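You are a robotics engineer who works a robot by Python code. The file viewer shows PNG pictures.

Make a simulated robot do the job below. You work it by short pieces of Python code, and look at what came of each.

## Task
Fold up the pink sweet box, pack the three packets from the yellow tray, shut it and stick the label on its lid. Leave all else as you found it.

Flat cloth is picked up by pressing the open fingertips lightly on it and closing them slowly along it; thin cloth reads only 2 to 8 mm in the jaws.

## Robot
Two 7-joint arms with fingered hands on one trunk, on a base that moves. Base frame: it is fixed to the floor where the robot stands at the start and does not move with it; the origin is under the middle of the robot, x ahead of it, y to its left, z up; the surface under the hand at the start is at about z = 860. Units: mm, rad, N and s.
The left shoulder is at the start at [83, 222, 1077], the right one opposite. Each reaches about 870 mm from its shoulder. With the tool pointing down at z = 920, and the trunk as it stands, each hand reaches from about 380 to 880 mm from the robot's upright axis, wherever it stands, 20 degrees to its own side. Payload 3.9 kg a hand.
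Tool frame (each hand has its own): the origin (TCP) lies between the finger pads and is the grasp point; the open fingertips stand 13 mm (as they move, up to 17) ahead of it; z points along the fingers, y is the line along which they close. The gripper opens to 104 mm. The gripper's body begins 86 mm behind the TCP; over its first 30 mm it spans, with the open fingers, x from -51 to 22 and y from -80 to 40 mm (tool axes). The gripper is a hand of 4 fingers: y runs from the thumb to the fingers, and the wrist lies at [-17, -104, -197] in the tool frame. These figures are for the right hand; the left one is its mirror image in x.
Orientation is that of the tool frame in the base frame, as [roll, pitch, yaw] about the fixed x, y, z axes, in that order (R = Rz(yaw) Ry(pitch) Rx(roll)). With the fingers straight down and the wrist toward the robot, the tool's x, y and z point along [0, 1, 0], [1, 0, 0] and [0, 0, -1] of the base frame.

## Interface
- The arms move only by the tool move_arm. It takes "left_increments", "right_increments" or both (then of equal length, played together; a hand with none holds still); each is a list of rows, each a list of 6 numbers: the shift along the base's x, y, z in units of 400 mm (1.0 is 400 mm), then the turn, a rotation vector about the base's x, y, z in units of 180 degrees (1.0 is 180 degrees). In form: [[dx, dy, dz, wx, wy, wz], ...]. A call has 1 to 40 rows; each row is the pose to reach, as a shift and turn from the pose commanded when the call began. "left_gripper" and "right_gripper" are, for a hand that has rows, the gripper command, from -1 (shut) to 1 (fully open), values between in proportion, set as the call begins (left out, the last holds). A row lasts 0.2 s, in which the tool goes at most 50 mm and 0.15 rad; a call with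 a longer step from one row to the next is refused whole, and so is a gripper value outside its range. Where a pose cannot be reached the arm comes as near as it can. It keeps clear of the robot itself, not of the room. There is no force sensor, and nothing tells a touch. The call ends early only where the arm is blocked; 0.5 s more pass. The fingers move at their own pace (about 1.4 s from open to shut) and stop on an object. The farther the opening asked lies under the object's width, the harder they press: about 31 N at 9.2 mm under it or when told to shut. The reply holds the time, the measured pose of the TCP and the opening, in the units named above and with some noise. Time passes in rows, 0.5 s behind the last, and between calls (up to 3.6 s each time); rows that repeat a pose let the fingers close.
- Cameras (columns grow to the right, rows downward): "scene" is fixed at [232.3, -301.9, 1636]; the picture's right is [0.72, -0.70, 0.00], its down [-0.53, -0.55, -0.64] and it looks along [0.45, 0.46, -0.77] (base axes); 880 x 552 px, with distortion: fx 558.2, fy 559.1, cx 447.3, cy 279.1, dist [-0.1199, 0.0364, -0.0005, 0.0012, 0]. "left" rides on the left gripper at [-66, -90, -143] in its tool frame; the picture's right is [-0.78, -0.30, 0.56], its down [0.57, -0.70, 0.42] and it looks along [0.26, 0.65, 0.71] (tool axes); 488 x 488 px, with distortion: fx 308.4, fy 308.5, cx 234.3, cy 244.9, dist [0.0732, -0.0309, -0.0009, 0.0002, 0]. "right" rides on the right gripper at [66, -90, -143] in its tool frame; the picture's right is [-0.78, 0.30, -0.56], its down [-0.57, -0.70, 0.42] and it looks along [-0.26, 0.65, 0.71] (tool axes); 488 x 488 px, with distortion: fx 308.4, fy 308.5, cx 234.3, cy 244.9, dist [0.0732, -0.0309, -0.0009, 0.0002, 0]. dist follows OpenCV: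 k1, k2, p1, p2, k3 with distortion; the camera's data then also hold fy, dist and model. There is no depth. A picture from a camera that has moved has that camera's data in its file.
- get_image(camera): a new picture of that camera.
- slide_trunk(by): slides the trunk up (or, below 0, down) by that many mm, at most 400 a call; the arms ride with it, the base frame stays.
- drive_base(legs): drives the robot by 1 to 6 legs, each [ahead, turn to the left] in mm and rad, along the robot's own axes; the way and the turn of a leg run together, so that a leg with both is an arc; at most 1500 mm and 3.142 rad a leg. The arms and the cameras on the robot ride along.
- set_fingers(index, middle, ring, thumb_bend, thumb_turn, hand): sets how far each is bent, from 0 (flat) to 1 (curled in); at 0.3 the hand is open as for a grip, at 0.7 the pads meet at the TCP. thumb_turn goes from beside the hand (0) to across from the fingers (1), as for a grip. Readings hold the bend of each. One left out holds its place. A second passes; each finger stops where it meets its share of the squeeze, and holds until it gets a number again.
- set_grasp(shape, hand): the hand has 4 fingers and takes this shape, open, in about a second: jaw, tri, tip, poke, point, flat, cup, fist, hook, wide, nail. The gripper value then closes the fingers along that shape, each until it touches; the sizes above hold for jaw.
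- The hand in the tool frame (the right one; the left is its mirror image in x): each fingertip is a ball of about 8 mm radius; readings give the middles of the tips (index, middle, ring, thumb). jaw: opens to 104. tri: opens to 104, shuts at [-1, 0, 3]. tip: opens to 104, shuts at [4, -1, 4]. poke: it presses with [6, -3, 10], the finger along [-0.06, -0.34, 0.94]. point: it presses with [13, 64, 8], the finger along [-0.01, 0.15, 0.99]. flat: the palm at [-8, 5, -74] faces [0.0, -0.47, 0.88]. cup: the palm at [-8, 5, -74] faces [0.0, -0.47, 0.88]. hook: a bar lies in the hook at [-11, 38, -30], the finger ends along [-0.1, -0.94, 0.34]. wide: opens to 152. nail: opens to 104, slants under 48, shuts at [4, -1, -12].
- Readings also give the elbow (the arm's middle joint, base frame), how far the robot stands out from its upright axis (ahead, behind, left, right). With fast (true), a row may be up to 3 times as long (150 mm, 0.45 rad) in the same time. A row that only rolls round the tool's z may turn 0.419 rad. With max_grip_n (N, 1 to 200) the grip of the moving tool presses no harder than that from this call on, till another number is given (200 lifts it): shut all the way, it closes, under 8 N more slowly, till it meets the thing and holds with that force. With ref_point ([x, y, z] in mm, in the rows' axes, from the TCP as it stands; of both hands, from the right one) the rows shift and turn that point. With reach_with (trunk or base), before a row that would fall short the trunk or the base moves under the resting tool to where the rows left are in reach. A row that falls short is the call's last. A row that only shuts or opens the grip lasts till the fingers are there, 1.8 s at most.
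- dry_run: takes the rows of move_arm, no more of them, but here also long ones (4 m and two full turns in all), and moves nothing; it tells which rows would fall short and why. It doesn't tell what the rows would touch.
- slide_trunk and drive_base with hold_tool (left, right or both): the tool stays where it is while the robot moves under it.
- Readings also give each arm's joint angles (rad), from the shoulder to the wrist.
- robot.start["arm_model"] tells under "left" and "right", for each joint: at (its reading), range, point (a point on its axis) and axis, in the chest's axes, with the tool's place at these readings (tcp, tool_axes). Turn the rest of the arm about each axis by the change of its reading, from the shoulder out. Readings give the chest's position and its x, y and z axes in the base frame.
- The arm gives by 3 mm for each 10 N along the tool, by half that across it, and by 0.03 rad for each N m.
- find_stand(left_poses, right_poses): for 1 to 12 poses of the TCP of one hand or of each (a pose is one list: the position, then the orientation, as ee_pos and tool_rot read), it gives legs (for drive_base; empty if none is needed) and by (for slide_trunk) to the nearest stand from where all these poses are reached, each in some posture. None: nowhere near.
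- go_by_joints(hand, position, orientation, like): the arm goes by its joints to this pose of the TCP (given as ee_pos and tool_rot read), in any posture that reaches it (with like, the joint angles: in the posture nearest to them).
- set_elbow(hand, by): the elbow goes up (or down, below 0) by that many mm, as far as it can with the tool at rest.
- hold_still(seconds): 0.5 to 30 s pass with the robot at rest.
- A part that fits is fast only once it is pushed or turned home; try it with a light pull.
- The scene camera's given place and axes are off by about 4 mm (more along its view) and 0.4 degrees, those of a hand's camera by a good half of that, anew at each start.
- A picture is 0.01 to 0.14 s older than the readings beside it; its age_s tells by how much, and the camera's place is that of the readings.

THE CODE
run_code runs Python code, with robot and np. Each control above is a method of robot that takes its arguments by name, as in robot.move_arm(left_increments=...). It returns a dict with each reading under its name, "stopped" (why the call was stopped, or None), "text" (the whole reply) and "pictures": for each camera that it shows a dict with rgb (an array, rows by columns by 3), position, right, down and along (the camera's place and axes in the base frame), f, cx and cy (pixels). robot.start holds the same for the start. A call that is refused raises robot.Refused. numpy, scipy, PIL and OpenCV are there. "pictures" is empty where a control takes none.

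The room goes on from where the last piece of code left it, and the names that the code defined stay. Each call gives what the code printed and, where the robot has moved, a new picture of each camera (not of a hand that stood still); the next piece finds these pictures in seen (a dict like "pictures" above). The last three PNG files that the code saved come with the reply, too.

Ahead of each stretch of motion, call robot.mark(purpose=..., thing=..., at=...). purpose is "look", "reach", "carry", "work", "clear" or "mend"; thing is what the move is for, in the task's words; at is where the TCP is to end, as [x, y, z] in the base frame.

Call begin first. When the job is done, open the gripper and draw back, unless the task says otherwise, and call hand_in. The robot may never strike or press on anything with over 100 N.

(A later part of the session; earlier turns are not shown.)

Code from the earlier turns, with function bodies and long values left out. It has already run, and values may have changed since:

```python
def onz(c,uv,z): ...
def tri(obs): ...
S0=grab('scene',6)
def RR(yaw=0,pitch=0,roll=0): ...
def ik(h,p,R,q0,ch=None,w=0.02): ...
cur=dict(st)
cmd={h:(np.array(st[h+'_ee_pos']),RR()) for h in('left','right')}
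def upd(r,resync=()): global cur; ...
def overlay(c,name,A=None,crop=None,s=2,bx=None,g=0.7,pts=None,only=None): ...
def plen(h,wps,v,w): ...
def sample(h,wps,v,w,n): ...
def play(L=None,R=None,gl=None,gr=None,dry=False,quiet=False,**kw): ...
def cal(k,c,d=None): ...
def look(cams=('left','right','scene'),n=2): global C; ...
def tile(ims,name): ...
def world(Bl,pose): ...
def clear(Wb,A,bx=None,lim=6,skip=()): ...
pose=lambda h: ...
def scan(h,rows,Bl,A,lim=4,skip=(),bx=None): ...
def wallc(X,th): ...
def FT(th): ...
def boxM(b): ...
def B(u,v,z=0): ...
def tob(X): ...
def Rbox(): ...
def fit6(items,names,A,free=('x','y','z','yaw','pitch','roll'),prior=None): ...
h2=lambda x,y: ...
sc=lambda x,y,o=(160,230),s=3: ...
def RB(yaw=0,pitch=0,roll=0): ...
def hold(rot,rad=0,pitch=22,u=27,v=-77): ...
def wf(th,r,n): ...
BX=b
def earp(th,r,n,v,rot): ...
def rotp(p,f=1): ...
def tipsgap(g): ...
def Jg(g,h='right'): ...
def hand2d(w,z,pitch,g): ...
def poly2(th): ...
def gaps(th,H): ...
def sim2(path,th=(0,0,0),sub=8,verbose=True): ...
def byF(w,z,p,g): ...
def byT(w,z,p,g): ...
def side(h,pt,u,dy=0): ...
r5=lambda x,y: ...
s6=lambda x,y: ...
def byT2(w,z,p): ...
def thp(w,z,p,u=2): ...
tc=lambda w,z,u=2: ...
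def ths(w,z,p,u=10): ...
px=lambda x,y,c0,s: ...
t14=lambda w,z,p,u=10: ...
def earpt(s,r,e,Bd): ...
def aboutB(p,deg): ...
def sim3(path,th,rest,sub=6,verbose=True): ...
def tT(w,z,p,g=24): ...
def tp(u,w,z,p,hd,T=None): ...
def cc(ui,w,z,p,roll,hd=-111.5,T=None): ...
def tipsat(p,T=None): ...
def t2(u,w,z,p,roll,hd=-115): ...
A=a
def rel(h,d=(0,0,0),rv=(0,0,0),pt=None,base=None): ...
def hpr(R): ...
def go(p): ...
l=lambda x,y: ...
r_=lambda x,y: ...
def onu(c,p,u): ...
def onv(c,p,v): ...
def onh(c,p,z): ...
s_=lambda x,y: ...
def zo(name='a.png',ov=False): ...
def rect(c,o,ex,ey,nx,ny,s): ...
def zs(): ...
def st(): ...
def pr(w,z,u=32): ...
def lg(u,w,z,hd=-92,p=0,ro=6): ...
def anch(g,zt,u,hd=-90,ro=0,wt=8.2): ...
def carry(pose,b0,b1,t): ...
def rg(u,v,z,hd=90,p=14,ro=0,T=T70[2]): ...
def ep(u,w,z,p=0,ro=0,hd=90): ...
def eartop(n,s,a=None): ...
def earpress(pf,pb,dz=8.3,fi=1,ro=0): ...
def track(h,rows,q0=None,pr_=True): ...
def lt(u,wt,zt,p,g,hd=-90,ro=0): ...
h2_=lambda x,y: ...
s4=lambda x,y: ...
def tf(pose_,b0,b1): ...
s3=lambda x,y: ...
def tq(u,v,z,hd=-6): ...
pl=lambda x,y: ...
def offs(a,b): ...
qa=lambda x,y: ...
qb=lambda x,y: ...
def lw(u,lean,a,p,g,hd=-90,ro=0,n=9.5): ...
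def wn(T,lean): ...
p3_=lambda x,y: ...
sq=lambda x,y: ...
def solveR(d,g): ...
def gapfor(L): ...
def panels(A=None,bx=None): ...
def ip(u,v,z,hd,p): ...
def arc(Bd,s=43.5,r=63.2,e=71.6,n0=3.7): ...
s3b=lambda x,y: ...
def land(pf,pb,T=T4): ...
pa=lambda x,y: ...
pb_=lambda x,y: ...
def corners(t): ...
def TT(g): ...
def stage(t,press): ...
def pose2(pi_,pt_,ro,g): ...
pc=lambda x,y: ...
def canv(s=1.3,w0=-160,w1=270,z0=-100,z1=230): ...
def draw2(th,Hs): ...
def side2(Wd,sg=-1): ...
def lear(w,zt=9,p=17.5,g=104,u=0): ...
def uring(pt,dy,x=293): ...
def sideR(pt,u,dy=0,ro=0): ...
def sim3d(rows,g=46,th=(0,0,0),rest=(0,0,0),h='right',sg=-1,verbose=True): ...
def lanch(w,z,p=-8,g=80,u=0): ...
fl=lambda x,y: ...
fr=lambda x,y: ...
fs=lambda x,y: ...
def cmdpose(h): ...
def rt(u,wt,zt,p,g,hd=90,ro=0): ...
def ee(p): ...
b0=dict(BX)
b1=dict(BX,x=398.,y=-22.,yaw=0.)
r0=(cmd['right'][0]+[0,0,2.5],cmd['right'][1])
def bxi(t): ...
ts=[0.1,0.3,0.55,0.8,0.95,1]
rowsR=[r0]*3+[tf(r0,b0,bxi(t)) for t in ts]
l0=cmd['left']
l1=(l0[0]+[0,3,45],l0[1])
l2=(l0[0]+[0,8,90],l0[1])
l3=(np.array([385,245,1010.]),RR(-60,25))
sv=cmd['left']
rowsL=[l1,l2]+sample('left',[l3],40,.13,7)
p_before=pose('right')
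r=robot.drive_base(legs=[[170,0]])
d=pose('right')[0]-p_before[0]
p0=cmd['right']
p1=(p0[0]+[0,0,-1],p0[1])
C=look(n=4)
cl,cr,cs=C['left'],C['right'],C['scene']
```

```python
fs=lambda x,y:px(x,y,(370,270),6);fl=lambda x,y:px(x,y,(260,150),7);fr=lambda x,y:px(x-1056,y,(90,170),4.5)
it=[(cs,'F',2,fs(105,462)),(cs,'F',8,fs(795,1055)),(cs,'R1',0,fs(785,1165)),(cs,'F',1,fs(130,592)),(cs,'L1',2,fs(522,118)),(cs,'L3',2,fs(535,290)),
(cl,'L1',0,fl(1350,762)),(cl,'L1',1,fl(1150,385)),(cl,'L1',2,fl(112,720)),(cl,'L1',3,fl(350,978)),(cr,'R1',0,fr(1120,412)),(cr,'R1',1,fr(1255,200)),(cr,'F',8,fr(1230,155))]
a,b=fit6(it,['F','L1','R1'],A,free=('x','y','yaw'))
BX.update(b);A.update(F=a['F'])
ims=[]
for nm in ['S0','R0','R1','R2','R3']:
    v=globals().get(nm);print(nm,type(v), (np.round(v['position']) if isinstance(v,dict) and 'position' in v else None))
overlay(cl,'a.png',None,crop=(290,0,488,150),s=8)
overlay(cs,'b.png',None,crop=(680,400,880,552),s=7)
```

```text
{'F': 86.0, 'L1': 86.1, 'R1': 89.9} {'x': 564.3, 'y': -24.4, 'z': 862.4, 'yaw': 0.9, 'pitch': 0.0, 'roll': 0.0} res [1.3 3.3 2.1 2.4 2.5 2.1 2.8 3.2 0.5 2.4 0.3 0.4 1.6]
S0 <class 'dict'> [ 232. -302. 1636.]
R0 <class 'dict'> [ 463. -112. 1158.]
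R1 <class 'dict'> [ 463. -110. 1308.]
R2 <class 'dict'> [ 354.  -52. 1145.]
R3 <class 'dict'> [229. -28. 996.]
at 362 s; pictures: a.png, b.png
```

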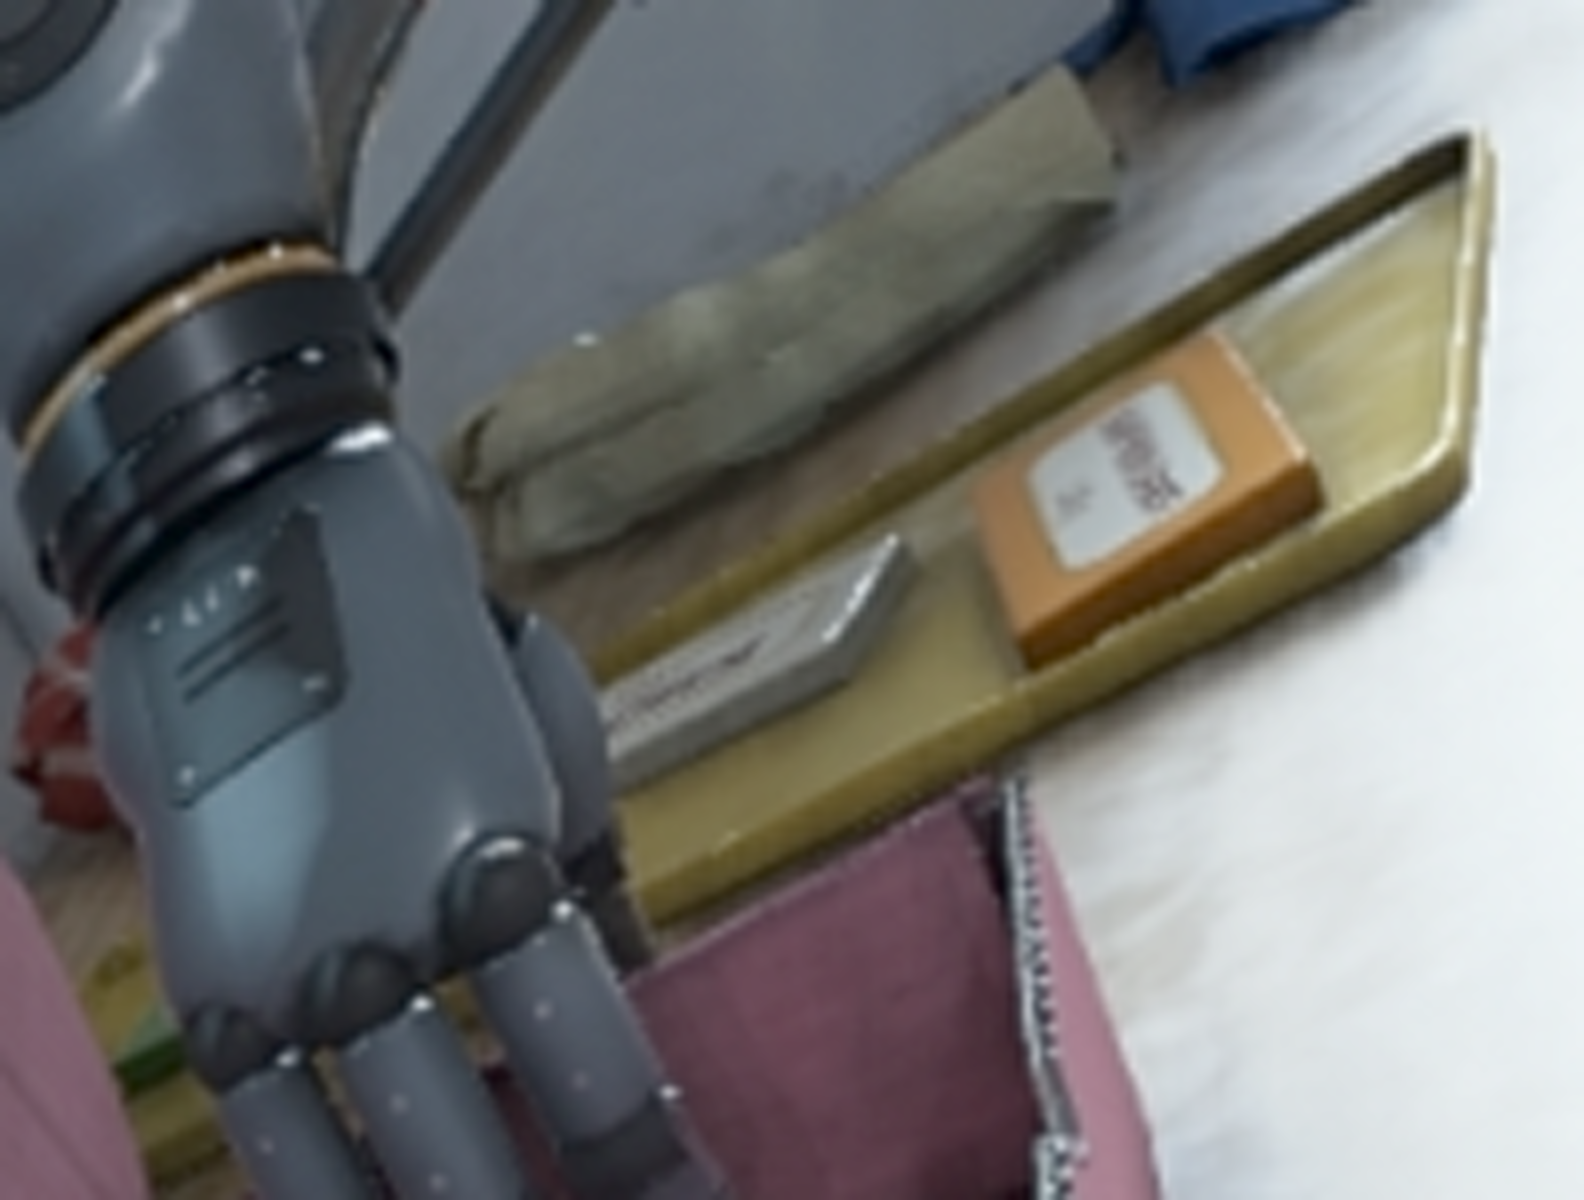

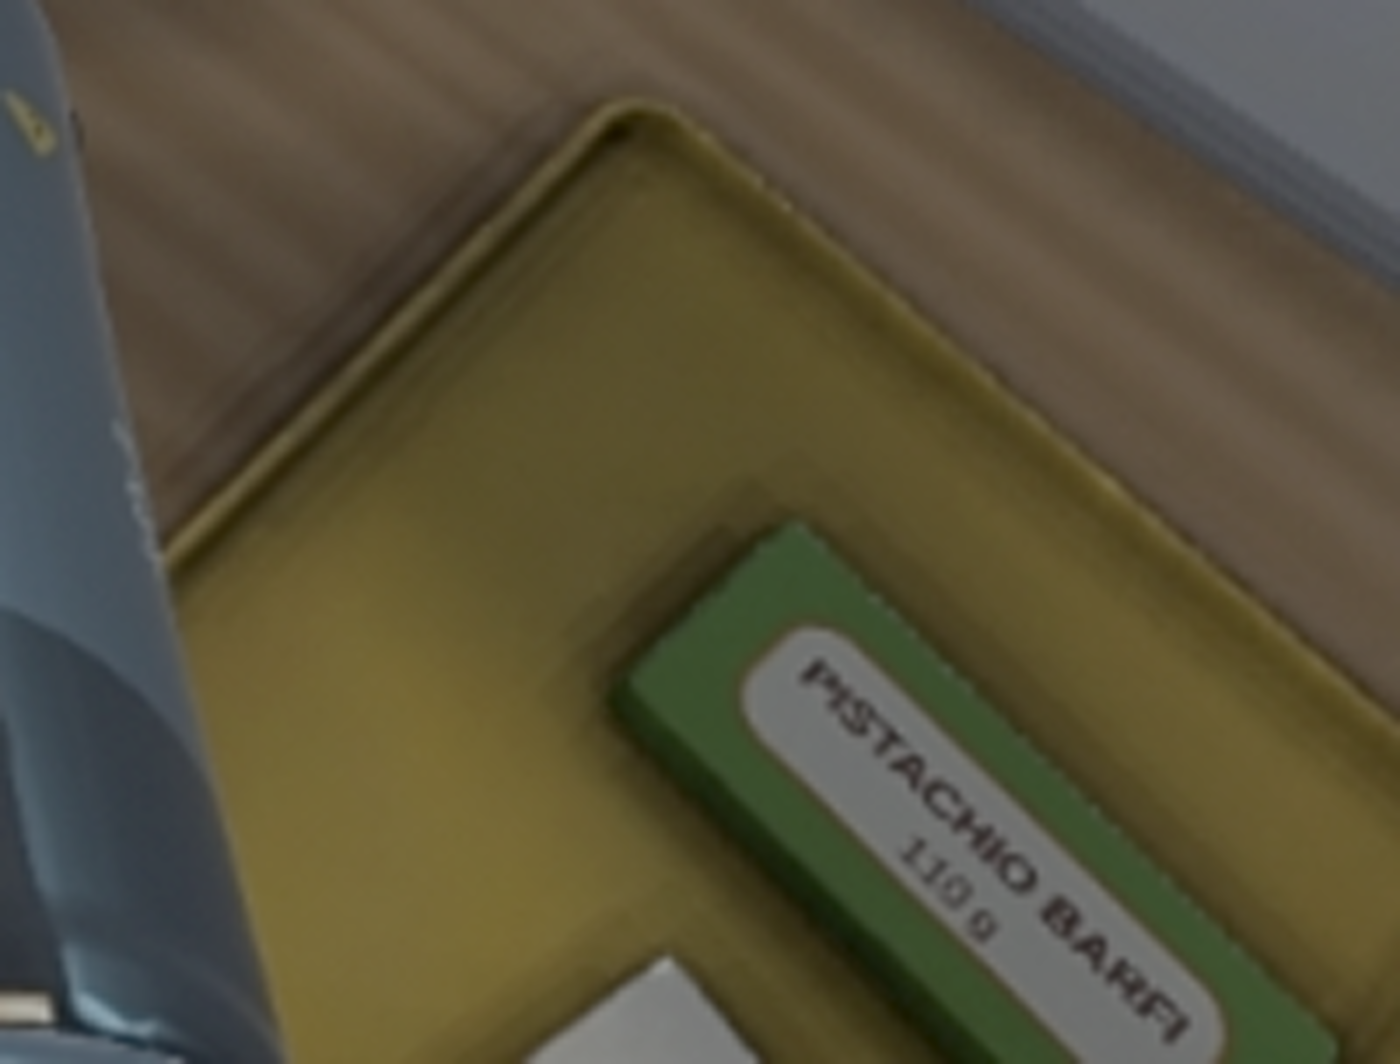

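```python
fl=lambda x,y:px(x,y,(290,0),8)
for z in (878,882):
    print(z,'orange',[np.ravel(onz(cl,fl(*p),z)).round(0).tolist() for p in [(1020,640),(1305,458),(1213,330),(965,478)]])
    print(z,'white',[np.ravel(onz(cl,fl(*p),z)).round(0).tolist() for p in [(828,640),(897,535)]])
print('orange bottom',np.ravel(onz(cl,fl(1322,505),863)).round(0))
print('tray',[np.ravel(onz(cl,fl(*p),877)).round(0).tolist() for p in [(1445,440),(1480,130),(730,833),(650,615)]])
overlay(cal('scene',S0),'a.png',None,crop=(600,400,880,552),s=7)
```

```text
878 orange [[505.0, -350.0, 878.0], [451.0, -359.0, 878.0], [461.0, -482.0, 878.0], [517.0, -490.0, 878.0]]
878 white [[549.0, -430.0, 878.0], [533.0, -479.0, 878.0]]
882 orange [[504.0, -338.0, 882.0], [450.0, -347.0, 882.0], [461.0, -468.0, 882.0], [515.0, -475.0, 882.0]]
882 white [[547.0, -416.0, 882.0], [531.0, -464.0, 882.0]]
orange bottom [ 451. -371.  863.]
tray [[430.0, -327.0, 877.0], [405.0, -510.0, 877.0], [568.0, -339.0, 877.0], [605.0, -555.0, 877.0]]
at 362 s; pictures: a.png
```

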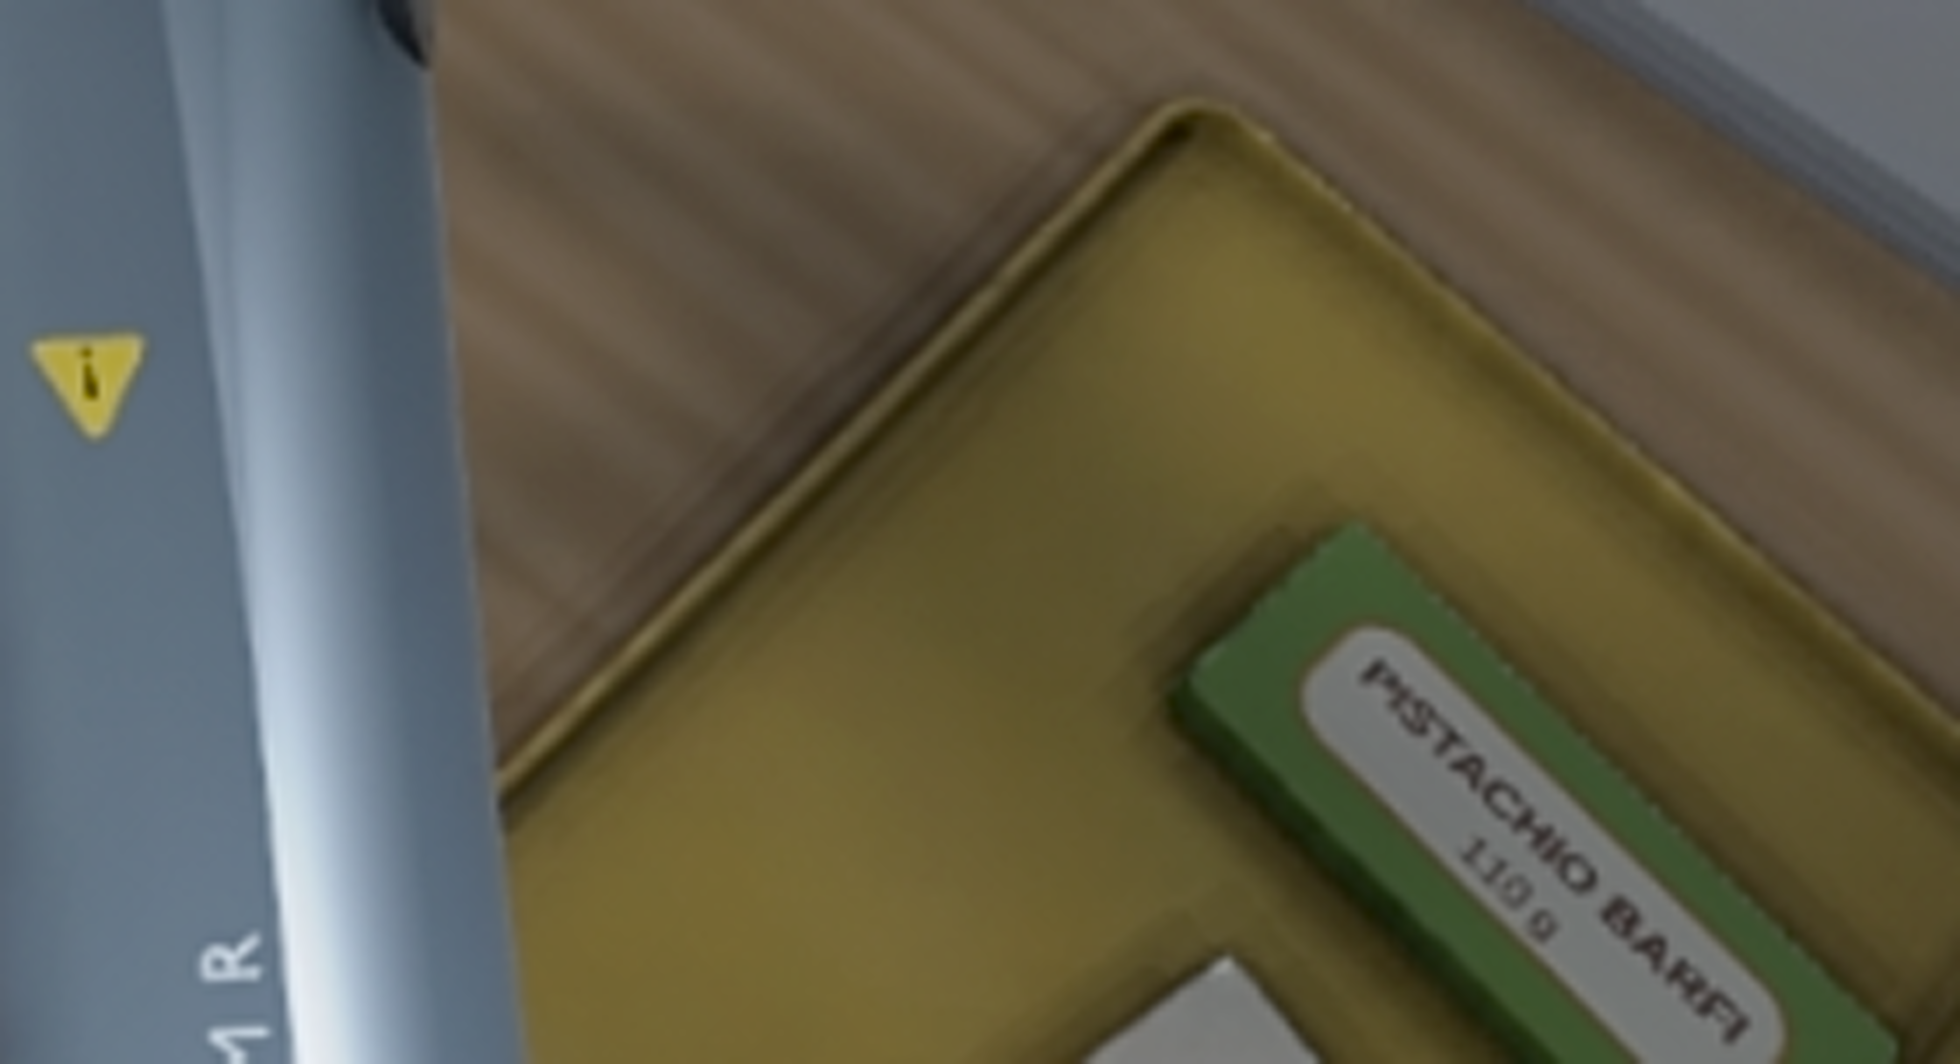

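```python
A.update(L1=89,R1=90)
for g in (55,62):
    S,N=Jg(g)
    for p in (0,5,-5):
        Rr=RR(90,p);X=S[:,:3]@Rr.T;z=X[:,2]+14
        out=[]
        for zt in (70,55):
            dz=np.maximum(0,z-zt);rr=np.sqrt(np.maximum(0,S[:,3]**2-dz**2));m=dz<S[:,3]
            out.append((round((X[m,1]+rr[m]).max(),1),round((X[m,1]-rr[m]).min(),1),round((X[m,0]+rr[m]).max(),1),round((X[m,0]-rr[m]).min(),1)))
        print(g,p,out)
```

```text
55 0 [(np.float64(63.7), np.float64(-58.4), np.float64(43.0), np.float64(-21.7)), (np.float64(63.7), np.float64(-57.3), np.float64(42.3), np.float64(-20.8))]
55 5 [(np.float64(60.4), np.float64(-62.6), np.float64(42.8), np.float64(-21.7)), (np.float64(60.4), np.float64(-61.5), np.float64(42.2), np.float64(-20.8))]
55 -5 [(np.float64(66.7), np.float64(-53.8), np.float64(43.0), np.float64(-21.8)), (np.float64(66.7), np.float64(-53.6), np.float64(42.6), np.float64(-21.2))]
62 0 [(np.float64(64.9), np.float64(-59.3), np.float64(43.1), np.float64(-21.8)), (np.float64(64.9), np.float64(-58.7), np.float64(42.5), np.float64(-21.0))]
62 5 [(np.float64(61.5), np.float64(-63.6), np.float64(42.9), np.float64(-21.8)), (np.float64(61.5), np.float64(-62.3), np.float64(42.3), np.float64(-21.0))]
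62 -5 [(np.float64(67.9), np.float64(-55.6), np.float64(43.1), np.float64(-21.8)), (np.float64(67.9), np.float64(-55.6), np.float64(42.7), np.float64(-21.4))]
at 362 s; pictures: none, as the robot has not moved
```

```python
PK={'white':(602,-484,71),'orange':(483,-422,4),'green':(732,-513,-11)}
def pk(n,z,p=0): x,y,hd=PK[n];return (np.array([x,y,z],float),RR(hd,p))
def pl(v,z,u=3): return (B(u,v,z),RB(90,0))
up=(cmd['right'][0]+[-5,0,85],RB(90,0));mid=(np.array([545,-280,990.]),RR(78,0));mid2=(np.array([520,-250,1000.]),RR(55,0))
tour=[up,mid,pk('white',960),pk('white',876),pk('white',950),mid,pl(38,110),pl(38,14),pl(38,110),mid2,pk('orange',960),pk('orange',876),pk('orange',960),mid2,pl(-43,110),pl(-43,14),pl(-43,110),mid2,pk('green',950),pk('green',876)]
play(R=tour,dry=True)
ch=np.array(cur['chest position'])
q=np.array(cur['right_joint angles']);sv=cmd['right']
for i,p in enumerate(tour):
    n=int(np.ceil(plen('right',[p],40,.13)[2][-1]));mx=0
    for r_ in sample('right',[p],40,.13,n):
        q2,e1,e2=ik('right',*r_,q,ch);mx=max(mx,np.abs(q2-q).max());q=q2
    cmd['right']=p;print(i,q.round(2),round(e1,1),round(e2,1),round(mx,2))
cmd['right']=sv
```

```text
right hand would fall short: row 4, 11, 13 (row 4: joint 3 at its end (1 is at the shoulder); short by 21.0 mm and 0.0 rad; another posture of the arm reaches the last pose; with reach_with the robot looks for a place from which the rows are in reach)
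0 [ 1.36  1.14 -1.59  1.41 -0.74  1.    1.75] 0.0 0.0 0.05
1 [ 1.26  1.46 -1.57  1.46 -0.66  1.02  1.67] 0.0 0.0 0.09
2 [ 1.14  1.11 -1.65  0.4  -0.41  1.48  1.23] 0.0 0.1 0.35
3 [ 1.13  0.91 -2.56  0.27  0.52  1.42  1.02] 0.9 1.1 0.65
4 [ 1.4   1.08 -2.55  0.56  0.34  1.39  1.06] 0.0 0.0 0.16
5 [ 1.95  1.33 -2.56  1.55 -0.08  0.85  1.3 ] 0.0 0.0 0.31
6 [ 1.89  0.69 -2.31  1.41  0.07  0.67  1.49] 0.0 0.0 0.1
7 [ 1.68  0.59 -2.28  1.29  0.09  0.59  1.38] 0.0 0.0 0.07
8 [ 1.89  0.69 -2.31  1.41  0.07  0.67  1.49] 0.0 0.0 0.07
9 [ 2.07  1.52 -2.56  1.84 -0.39  0.5   1.87] 0.0 0.0 0.16
10 [ 1.81  1.97 -2.32  1.83 -1.26  0.41  2.99] 0.7 2.2 0.26
11 [ 1.76  1.72 -2.56  1.75 -1.14  0.07  2.99] 0.0 0.1 0.24
12 [ 1.76  1.97 -2.27  1.83 -1.26  0.4   2.99] 0.7 2.2 0.29
13 [ 1.69  1.61 -2.07  1.8  -0.69  0.6   2.1 ] 0.0 0.0 0.18
14 [ 1.58  0.96 -1.88  1.37 -0.51  0.84  1.72] 0.0 0.0 0.14
15 [ 1.4   0.85 -1.88  1.25 -0.49  0.75  1.59] 0.0 0.0 0.06
16 [ 1.58  0.96 -1.88  1.37 -0.51  0.85  1.72] 0.0 0.0 0.06
17 [ 1.68  1.61 -2.05  1.8  -0.7   0.61  2.11] 0.0 0.0 0.14
18 [ 1.38  1.01 -2.24  0.5  -0.32  0.59  2.69] 0.0 0.0 0.32
19 [ 1.18  0.81 -2.49  0.23  0.18  0.58  2.51] 0.4 0.4 0.42
at 362 s; pictures: scene
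```

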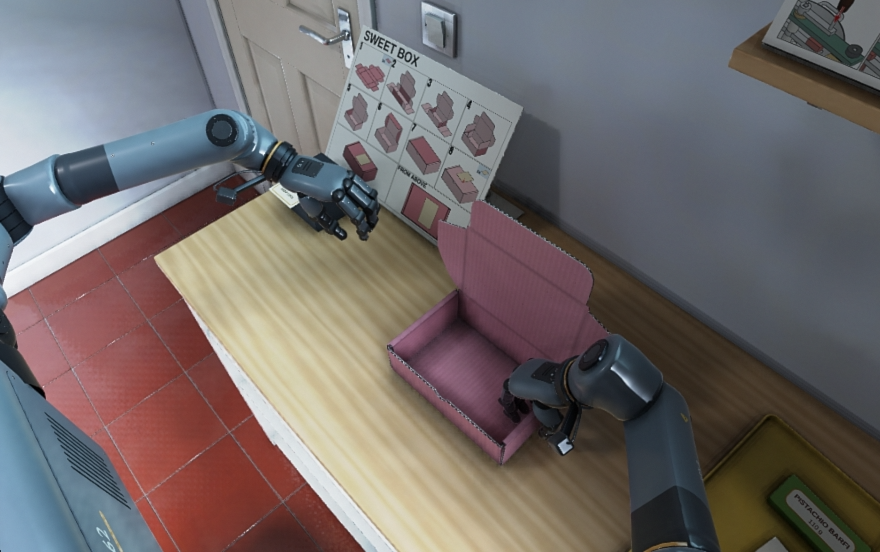

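```python
def tourq(h,tour,q=None,pr=True):
    q=np.array(cur[h+'_joint angles']) if q is None else q;sv=cmd[h];tot=0
    for i,p in enumerate(tour):
        n=max(1,int(np.ceil(plen(h,[p],40,.13)[2][-1])));mx=0;tot+=n
        for r_ in sample(h,[p],40,.13,n):
            q2,e1,e2=ik(h,*r_,q,ch);mx=max(mx,np.abs(q2-q).max());q=q2
        cmd[h]=p
        if pr: print(i,n,q.round(2),round(e1,1),round(e2,1),round(mx,2))
    cmd[h]=sv;return q
up=(cmd['right'][0]+[-5,-2,72],RB(88,0))
f1=(np.array([550,-215,1000.]),RR(55,28));f2=(np.array([535,-300,1005.]),RR(15,36));f3=(np.array([505,-380,985.]),RR(2,20))
way=[up,f1,f2,f3,pk('orange',950)]
tour=way+[pk('orange',876),pk('orange',960),mid2,pl(38,110),pl(38,14),pl(38,110),mid,pk('white',950),pk('white',876),pk('white',950),mid,pl(-43,110),pl(-43,14),pl(-43,110),mid2,pk('green',950),pk('green',876)]
tourq('right',tour);play(R=tour,dry=True)
scan('right',sample('right',way,10,.05,50),Jg(60),A,lim=10)
```

```text
0 2 [ 1.34  1.14 -1.59  1.42 -0.74  0.96  1.76] 0.0 0.0 0.07
1 6 [ 0.67  1.57 -1.12  1.87 -0.08  0.43  1.35] 0.0 0.0 0.19
2 6 [-0.34  1.24 -0.13  2.18 -0.1  -0.28  1.21] 0.0 0.0 0.28
3 3 [-0.63  1.54  0.12  2.22  0.24 -0.45  1.28] 0.0 0.0 0.14
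4 3 [-0.84  1.84  0.36  2.11  1.07 -0.47  0.78] 0.0 0.0 0.3
5 2 [-1.14  2.22  0.27  1.79 -0.3  -0.06  2.33] 2.1 2.5 1.17
6 3 [-0.39  2.23 -0.35  1.92 -0.35  0.09  2.41] 0.0 0.0 0.32
7 7 [-0.97  2.38  0.47  1.76 -0.13  0.52  1.74] 0.0 0.0 0.15
8 7 [-1.14  2.56  0.98  2.15  1.61  0.02 -0.23] 90.3 27.1 1.27
9 3 [-1.14  2.56  0.87  2.19  1.88  0.08 -0.58] 147.9 26.1 0.13
10 3 [-1.14  2.56  0.98  2.15  1.61  0.02 -0.23] 90.3 27.1 0.13
11 8 [-1.14  2.53  0.86  1.5   2.85 -0.87 -1.41] 1.3 2.3 0.53
12 6 [-1.14  2.56  0.55  1.3   2.85 -0.62 -1.54] 22.6 25.0 0.08
13 2 [-1.14  2.56  0.46  1.5   2.85 -0.28 -1.55] 50.1 32.0 0.18
14 2 [-1.14  2.56  0.55  1.3   2.85 -0.62 -1.54] 22.6 25.0 0.18
15 6 [-1.14  2.53  0.86  1.5   2.85 -0.87 -1.41] 1.3 2.3 0.08
16 6 [-1.14  2.56  0.94  2.08  1.74 -0.07 -0.38] 45.6 25.9 0.53
17 3 [-1.14  2.56  0.78  2.13  1.74  0.07 -0.49] 105.4 24.9 0.16
18 3 [-1.14  2.56  0.94  2.09  1.71 -0.07 -0.36] 45.5 25.9 0.14
19 5 [-0.94  2.37  0.75  1.9   2.53 -0.51 -0.76] 0.0 0.0 0.51
20 9 [-1.14  2.56  0.34  1.41  0.73 -0.11  1.86] 86.4 12.2 0.86
21 2 [-1.14  2.56  0.25  1.46  0.21 -0.17  2.42] 132.0 14.4 0.33
every row is in reach
at 362 s; pictures: scene
```

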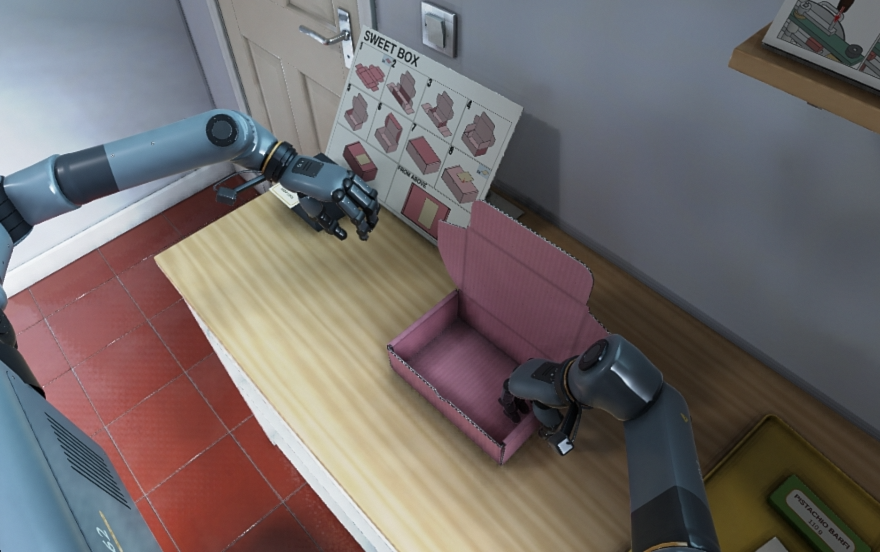

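```python
way=[up,f1,f2,f3,pk('orange',945)]
rows=[(cmd['right'][0]*.5+up[0]*.5,cmd['right'][1]),up];sv=cmd['right'];cmd['right']=up;n=int(np.ceil(plen('right',way[1:],45,.14)[2][-1]));rows+=sample('right',way[1:],45,.14,n);cmd['right']=sv
print(len(rows));scan('right',rows,Jg(70),A,lim=10)
robot.mark(purpose='reach',thing='orange packet',at=[483.,-422.,876.])
play(R=rows,gr=72)
C=look(n=3);cl,cr,cs=C['left'],C['right'],C['scene']
def pkpts(n,z=878):
    x,y,hd=PK[n];a=np.radians(hd);e=np.array([np.cos(a),np.sin(a),0]);f=np.array([-np.sin(a),np.cos(a),0]);return np.array([[x,y,z]+i*27.5*e+j*64*f for i,j in((1,1),(-1,1),(-1,-1),(1,-1))])
PP=np.vstack([pkpts(k) for k in PK])
overlay(cr,'a.png',None,s=3,pts=PP);overlay(cl,'b.png',None,crop=(270,0,488,170),s=7,pts=PP)
```

```text
18
t 366.0 stopped None chest [-7.6, 0.4, 1222.6]
right [484.1, -419.4, 947.3] err [1.1 2.6 2.3] [-0.     0.002  0.003] gap 71.0 jaw q [-0.69, 1.82, 0.22, 2.12, 1.06, -0.49, 0.76]
    tips [[10.3, 42.5, 3.3], [-11.8, 43.9, 3.0], [-33.0, 42.9, 0.2], [0.0, -44.6, 2.6]] bend [0.43, 0.43, 0.43, 0.43, 0.99]
    base [[525.7, -406.0, 943.9], [528.7, -428.0, 944.2], [529.3, -449.2, 947.0], [439.6, -422.7, 944.8]]
at 366 s; pictures: scene, right, a.png, b.png
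```

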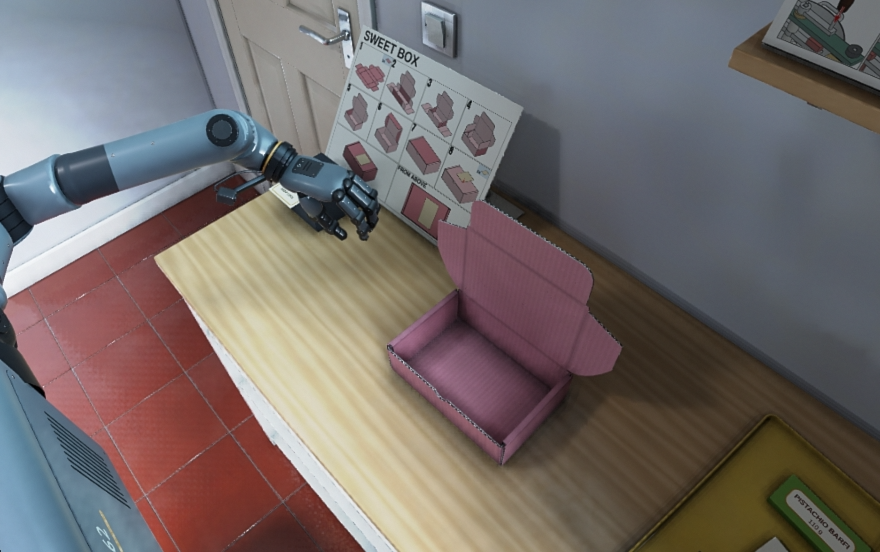

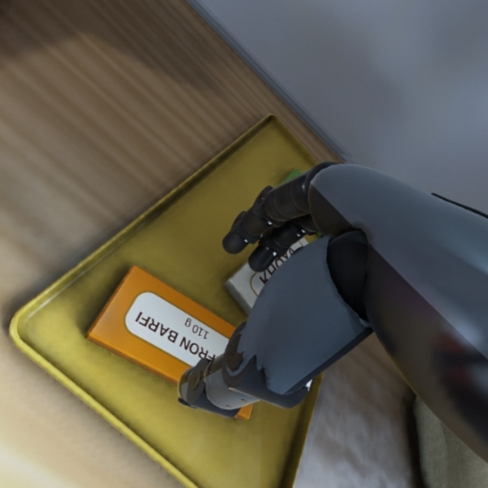

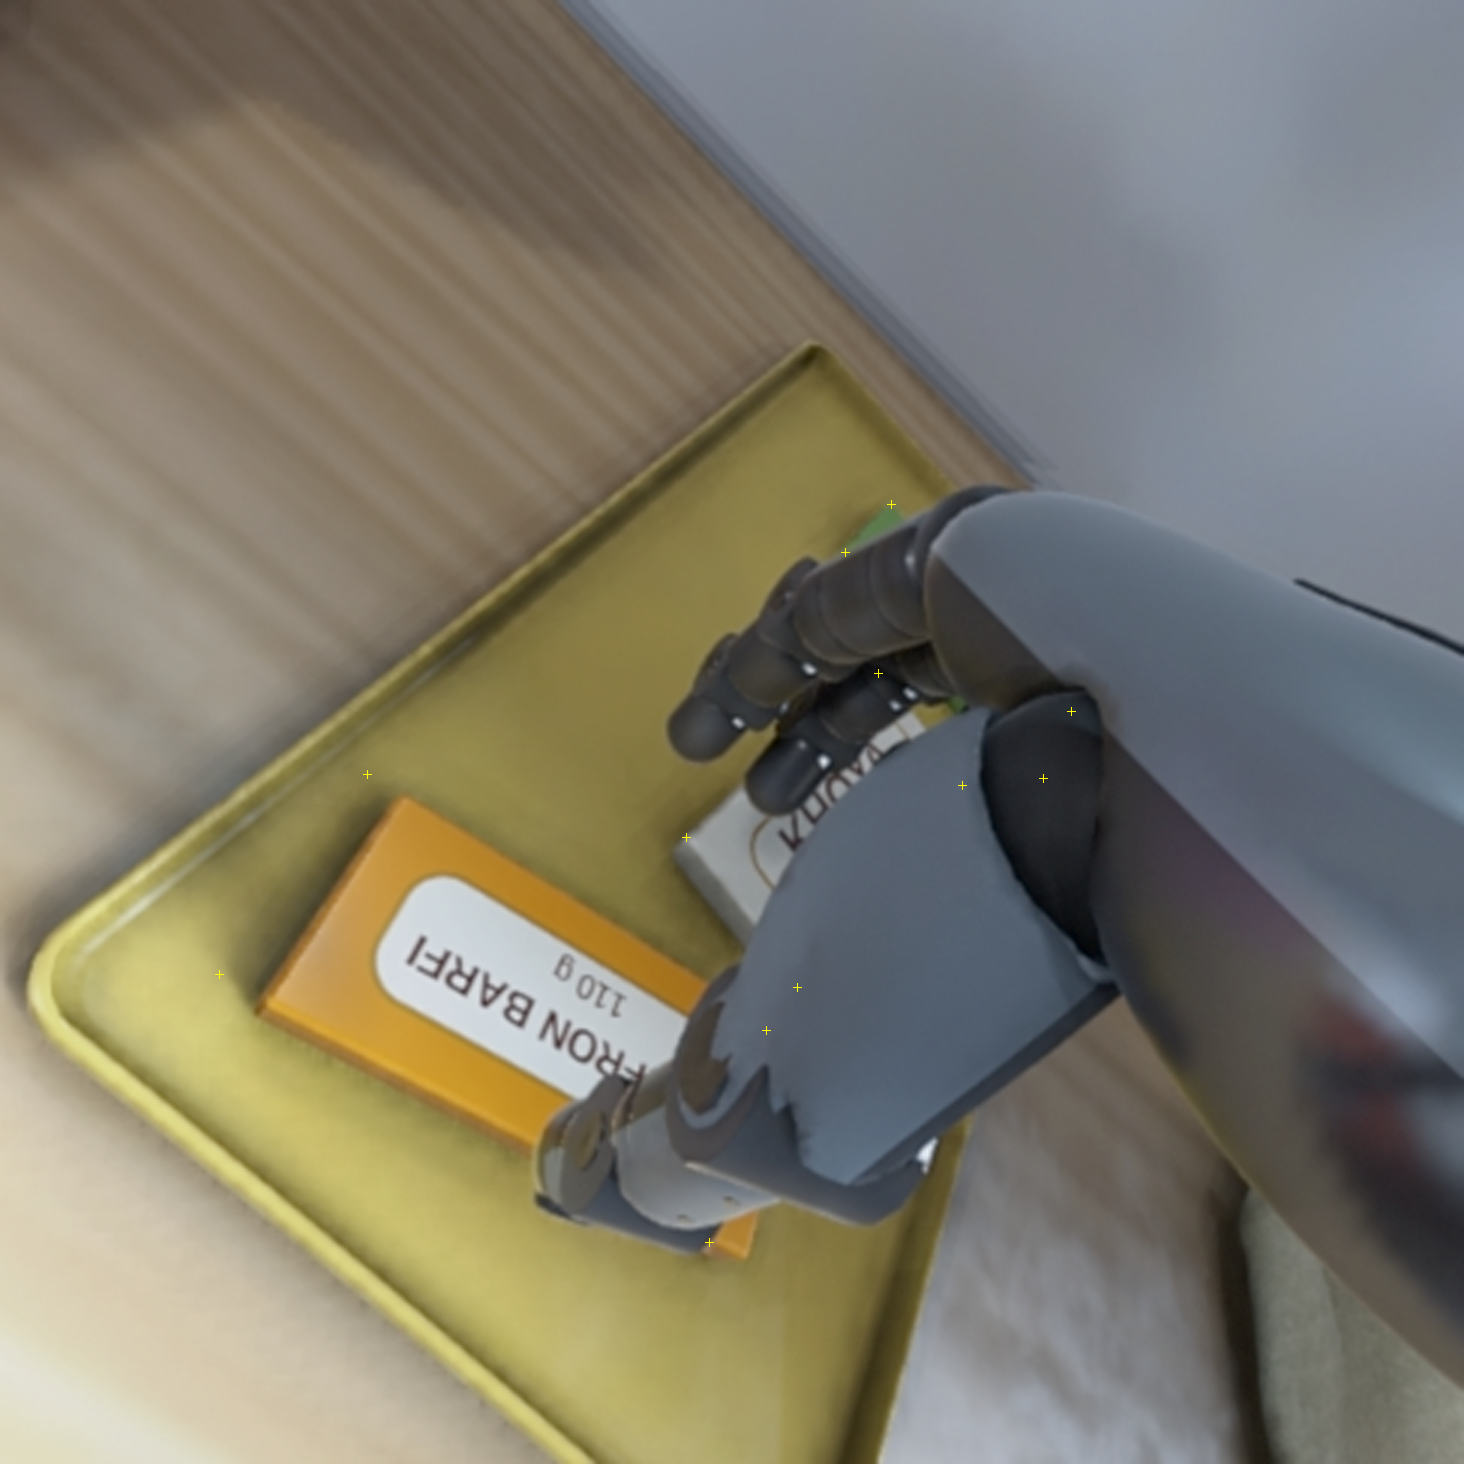

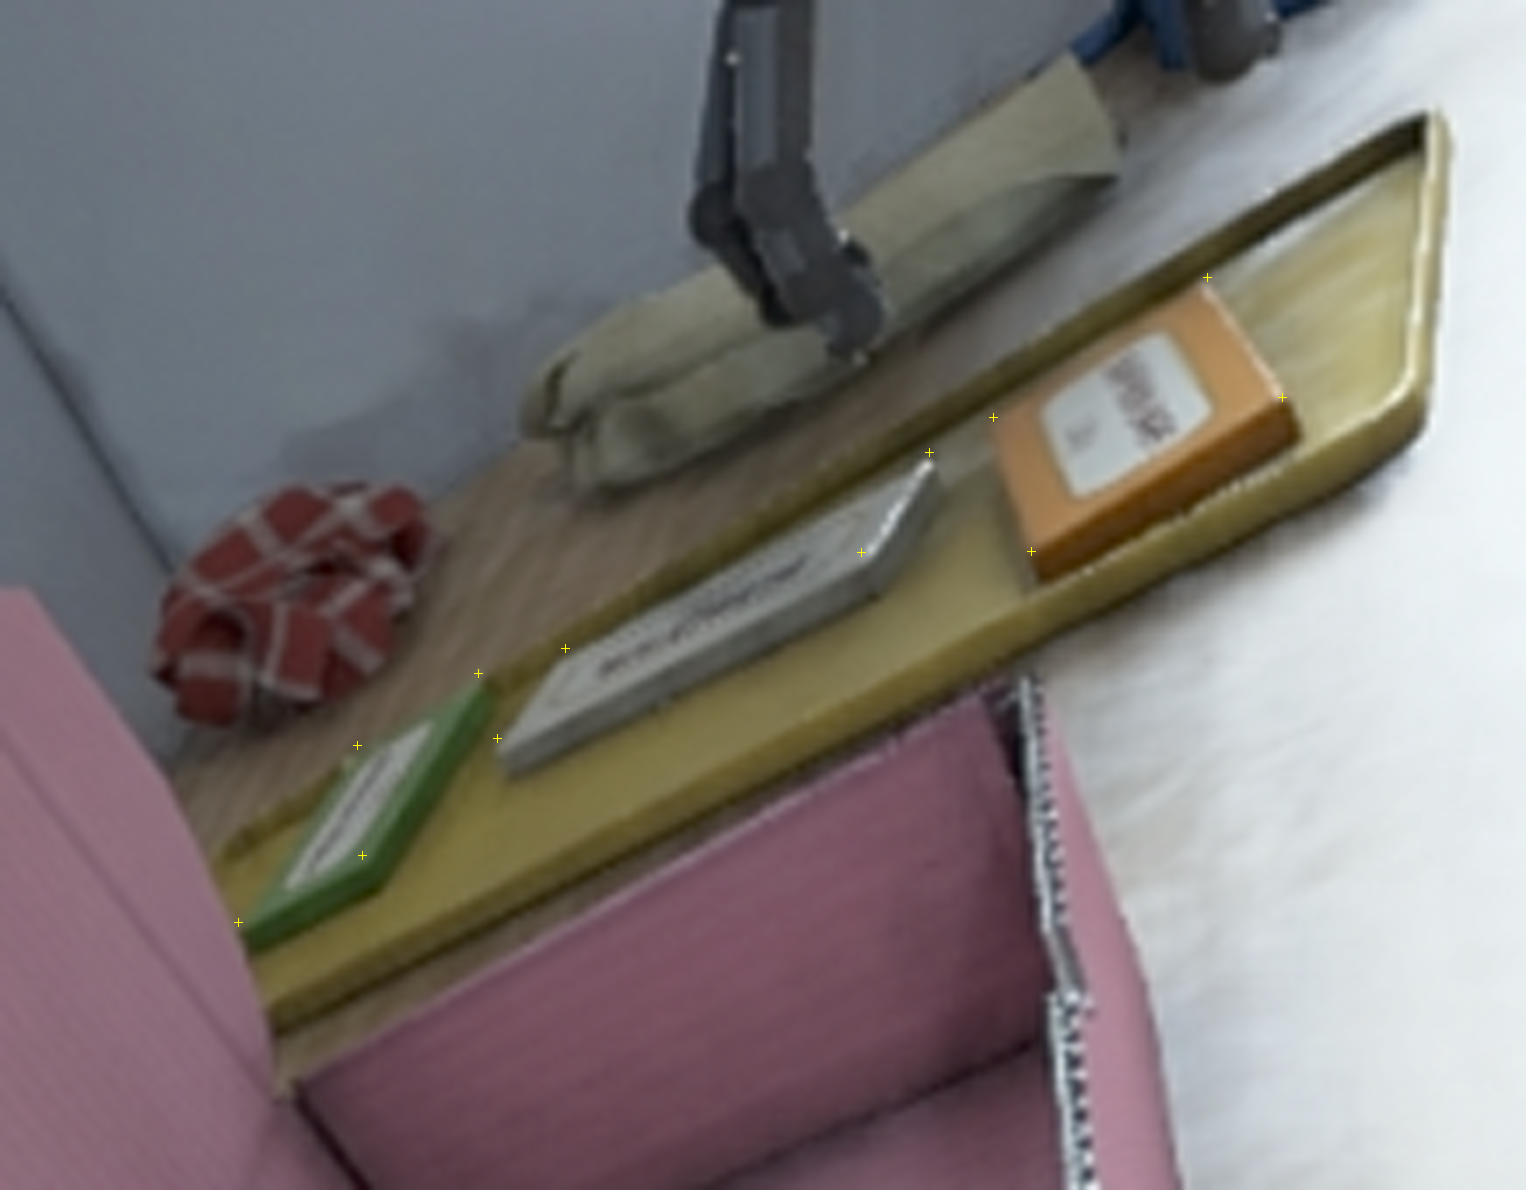

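```python
fr=lambda x,y:px(x,y,(0,0),3);fl=lambda x,y:px(x,y,(270,0),7)
oc=[((403,797),(1036,560)),((264,1003),(1286,398)),((747,1257),(1205,287)),((684,847),(869,557))]
for a_,b_ in oc:
    X,e=tri([(cr,fr(*a_)),(cl,fl(*b_))]);print(X.round(1),e,[np.ravel(onz(cr,fr(*a_),z)).round(1).tolist() for z in (878,874)])
print('green',np.ravel(onz(cr,fr(891,507),877)).round(1), tri([(cr,fr(891,507)),(cs,px(795,520,(680,400),7))]))
print('white bottom',np.ravel(onz(cr,fr(677,866),863)).round(1))
print('tray',[np.ravel(onz(cr,fr(*p),877)).round(0).tolist() for p in [(40,985),(815,345),(590,1460),(925,1300),(965,1130)]])
```

```text
[ 508.1 -366.3  872.5] [1.4, 1.4] [[506.7, -366.3, 878.0], [508.9, -366.4, 874.0]]
[ 451.4 -370.7  874. ] [0.6, 0.6] [[451.0, -370.6, 878.0], [452.1, -370.7, 874.0]]
[ 462.8 -502.5  872.3] [1.2, 1.2] [[462.2, -499.2, 878.0], [463.5, -501.8, 874.0]]
[ 549.5 -439.3  874.8] [0.0, 0.0] [[547.2, -438.1, 878.0], [550.1, -439.6, 874.0]]
green [ 770.8 -456.5  877. ] (array([ 773.18885607, -456.36377731,  875.75120492]), [0.7, 0.7])
white bottom [ 550.9 -444.2  863. ]
tray [[434.0, -337.0, 877.0], [829.0, -386.0, 877.0], [413.0, -478.0, 877.0], [479.0, -557.0, 877.0], [530.0, -562.0, 877.0]]
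at 366 s; pictures: none, as the robot has not moved
```

```python
cmd['right']=(cmd['right'][0]+np.array([0.8,2.0,1.8]),cmd['right'][1])
PK['orange']=(485.3,-433.8,4.6)
robot.mark(purpose='reach',thing='orange packet',at=[485.3,-433.8,874.5])
play(R=[pk('orange',918),pk('orange',893),pk('orange',879),pk('orange',874.5)],gr=66)
g0=pk('orange',874.5)
play(R=[g0],gr=40,max_grip_n=14)
C=look(('right','left'),n=2);tile([overlay(C['right'],None,None,s=2),overlay(C['left'],None,None,crop=(350,0,488,130),s=7)],'a.png')
```

```text
t 367.7 stopped None chest [-8.5, 0.3, 1224.1]
right [484.3, -433.3, 877.4] err [-1.   0.5  2.9] [-0.001  0.002 -0.   ] gap 65.5 jaw q [-0.22, 1.57, -0.31, 2.02, 0.9, -0.52, 0.67]
    tips [[10.8, 40.9, 4.3], [-11.2, 41.5, 3.6], [-32.8, 41.6, -0.5], [0.3, -42.8, 2.9]] bend [0.45, 0.45, 0.44, 0.45, 0.99]
    base [[524.2, -419.3, 873.0], [526.6, -441.1, 873.7], [528.4, -462.7, 877.9], [441.6, -436.4, 874.6]]
t 368.8 stopped None chest [-8.8, 0.5, 1224.1]
right [484.2, -433.0, 877.6] err [-1.1  0.8  3.1] [-0.001  0.004 -0.   ] gap 52.7 jaw q [-0.22, 1.57, -0.32, 2.02, 0.9, -0.52, 0.67]
    tips [[10.0, 33.6, 4.2], [-11.1, 34.4, 2.5], [-31.7, 34.1, 0.7], [0.4, -36.2, 2.9]] bend [0.5, 0.5, 0.5, 0.51, 1.0]
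    base [[516.9, -420.3, 873.3], [519.4, -441.3, 875.0], [520.7, -461.9, 876.8], [448.1, -435.5, 874.8]]
at 369 s; pictures: scene, right, a.png
```

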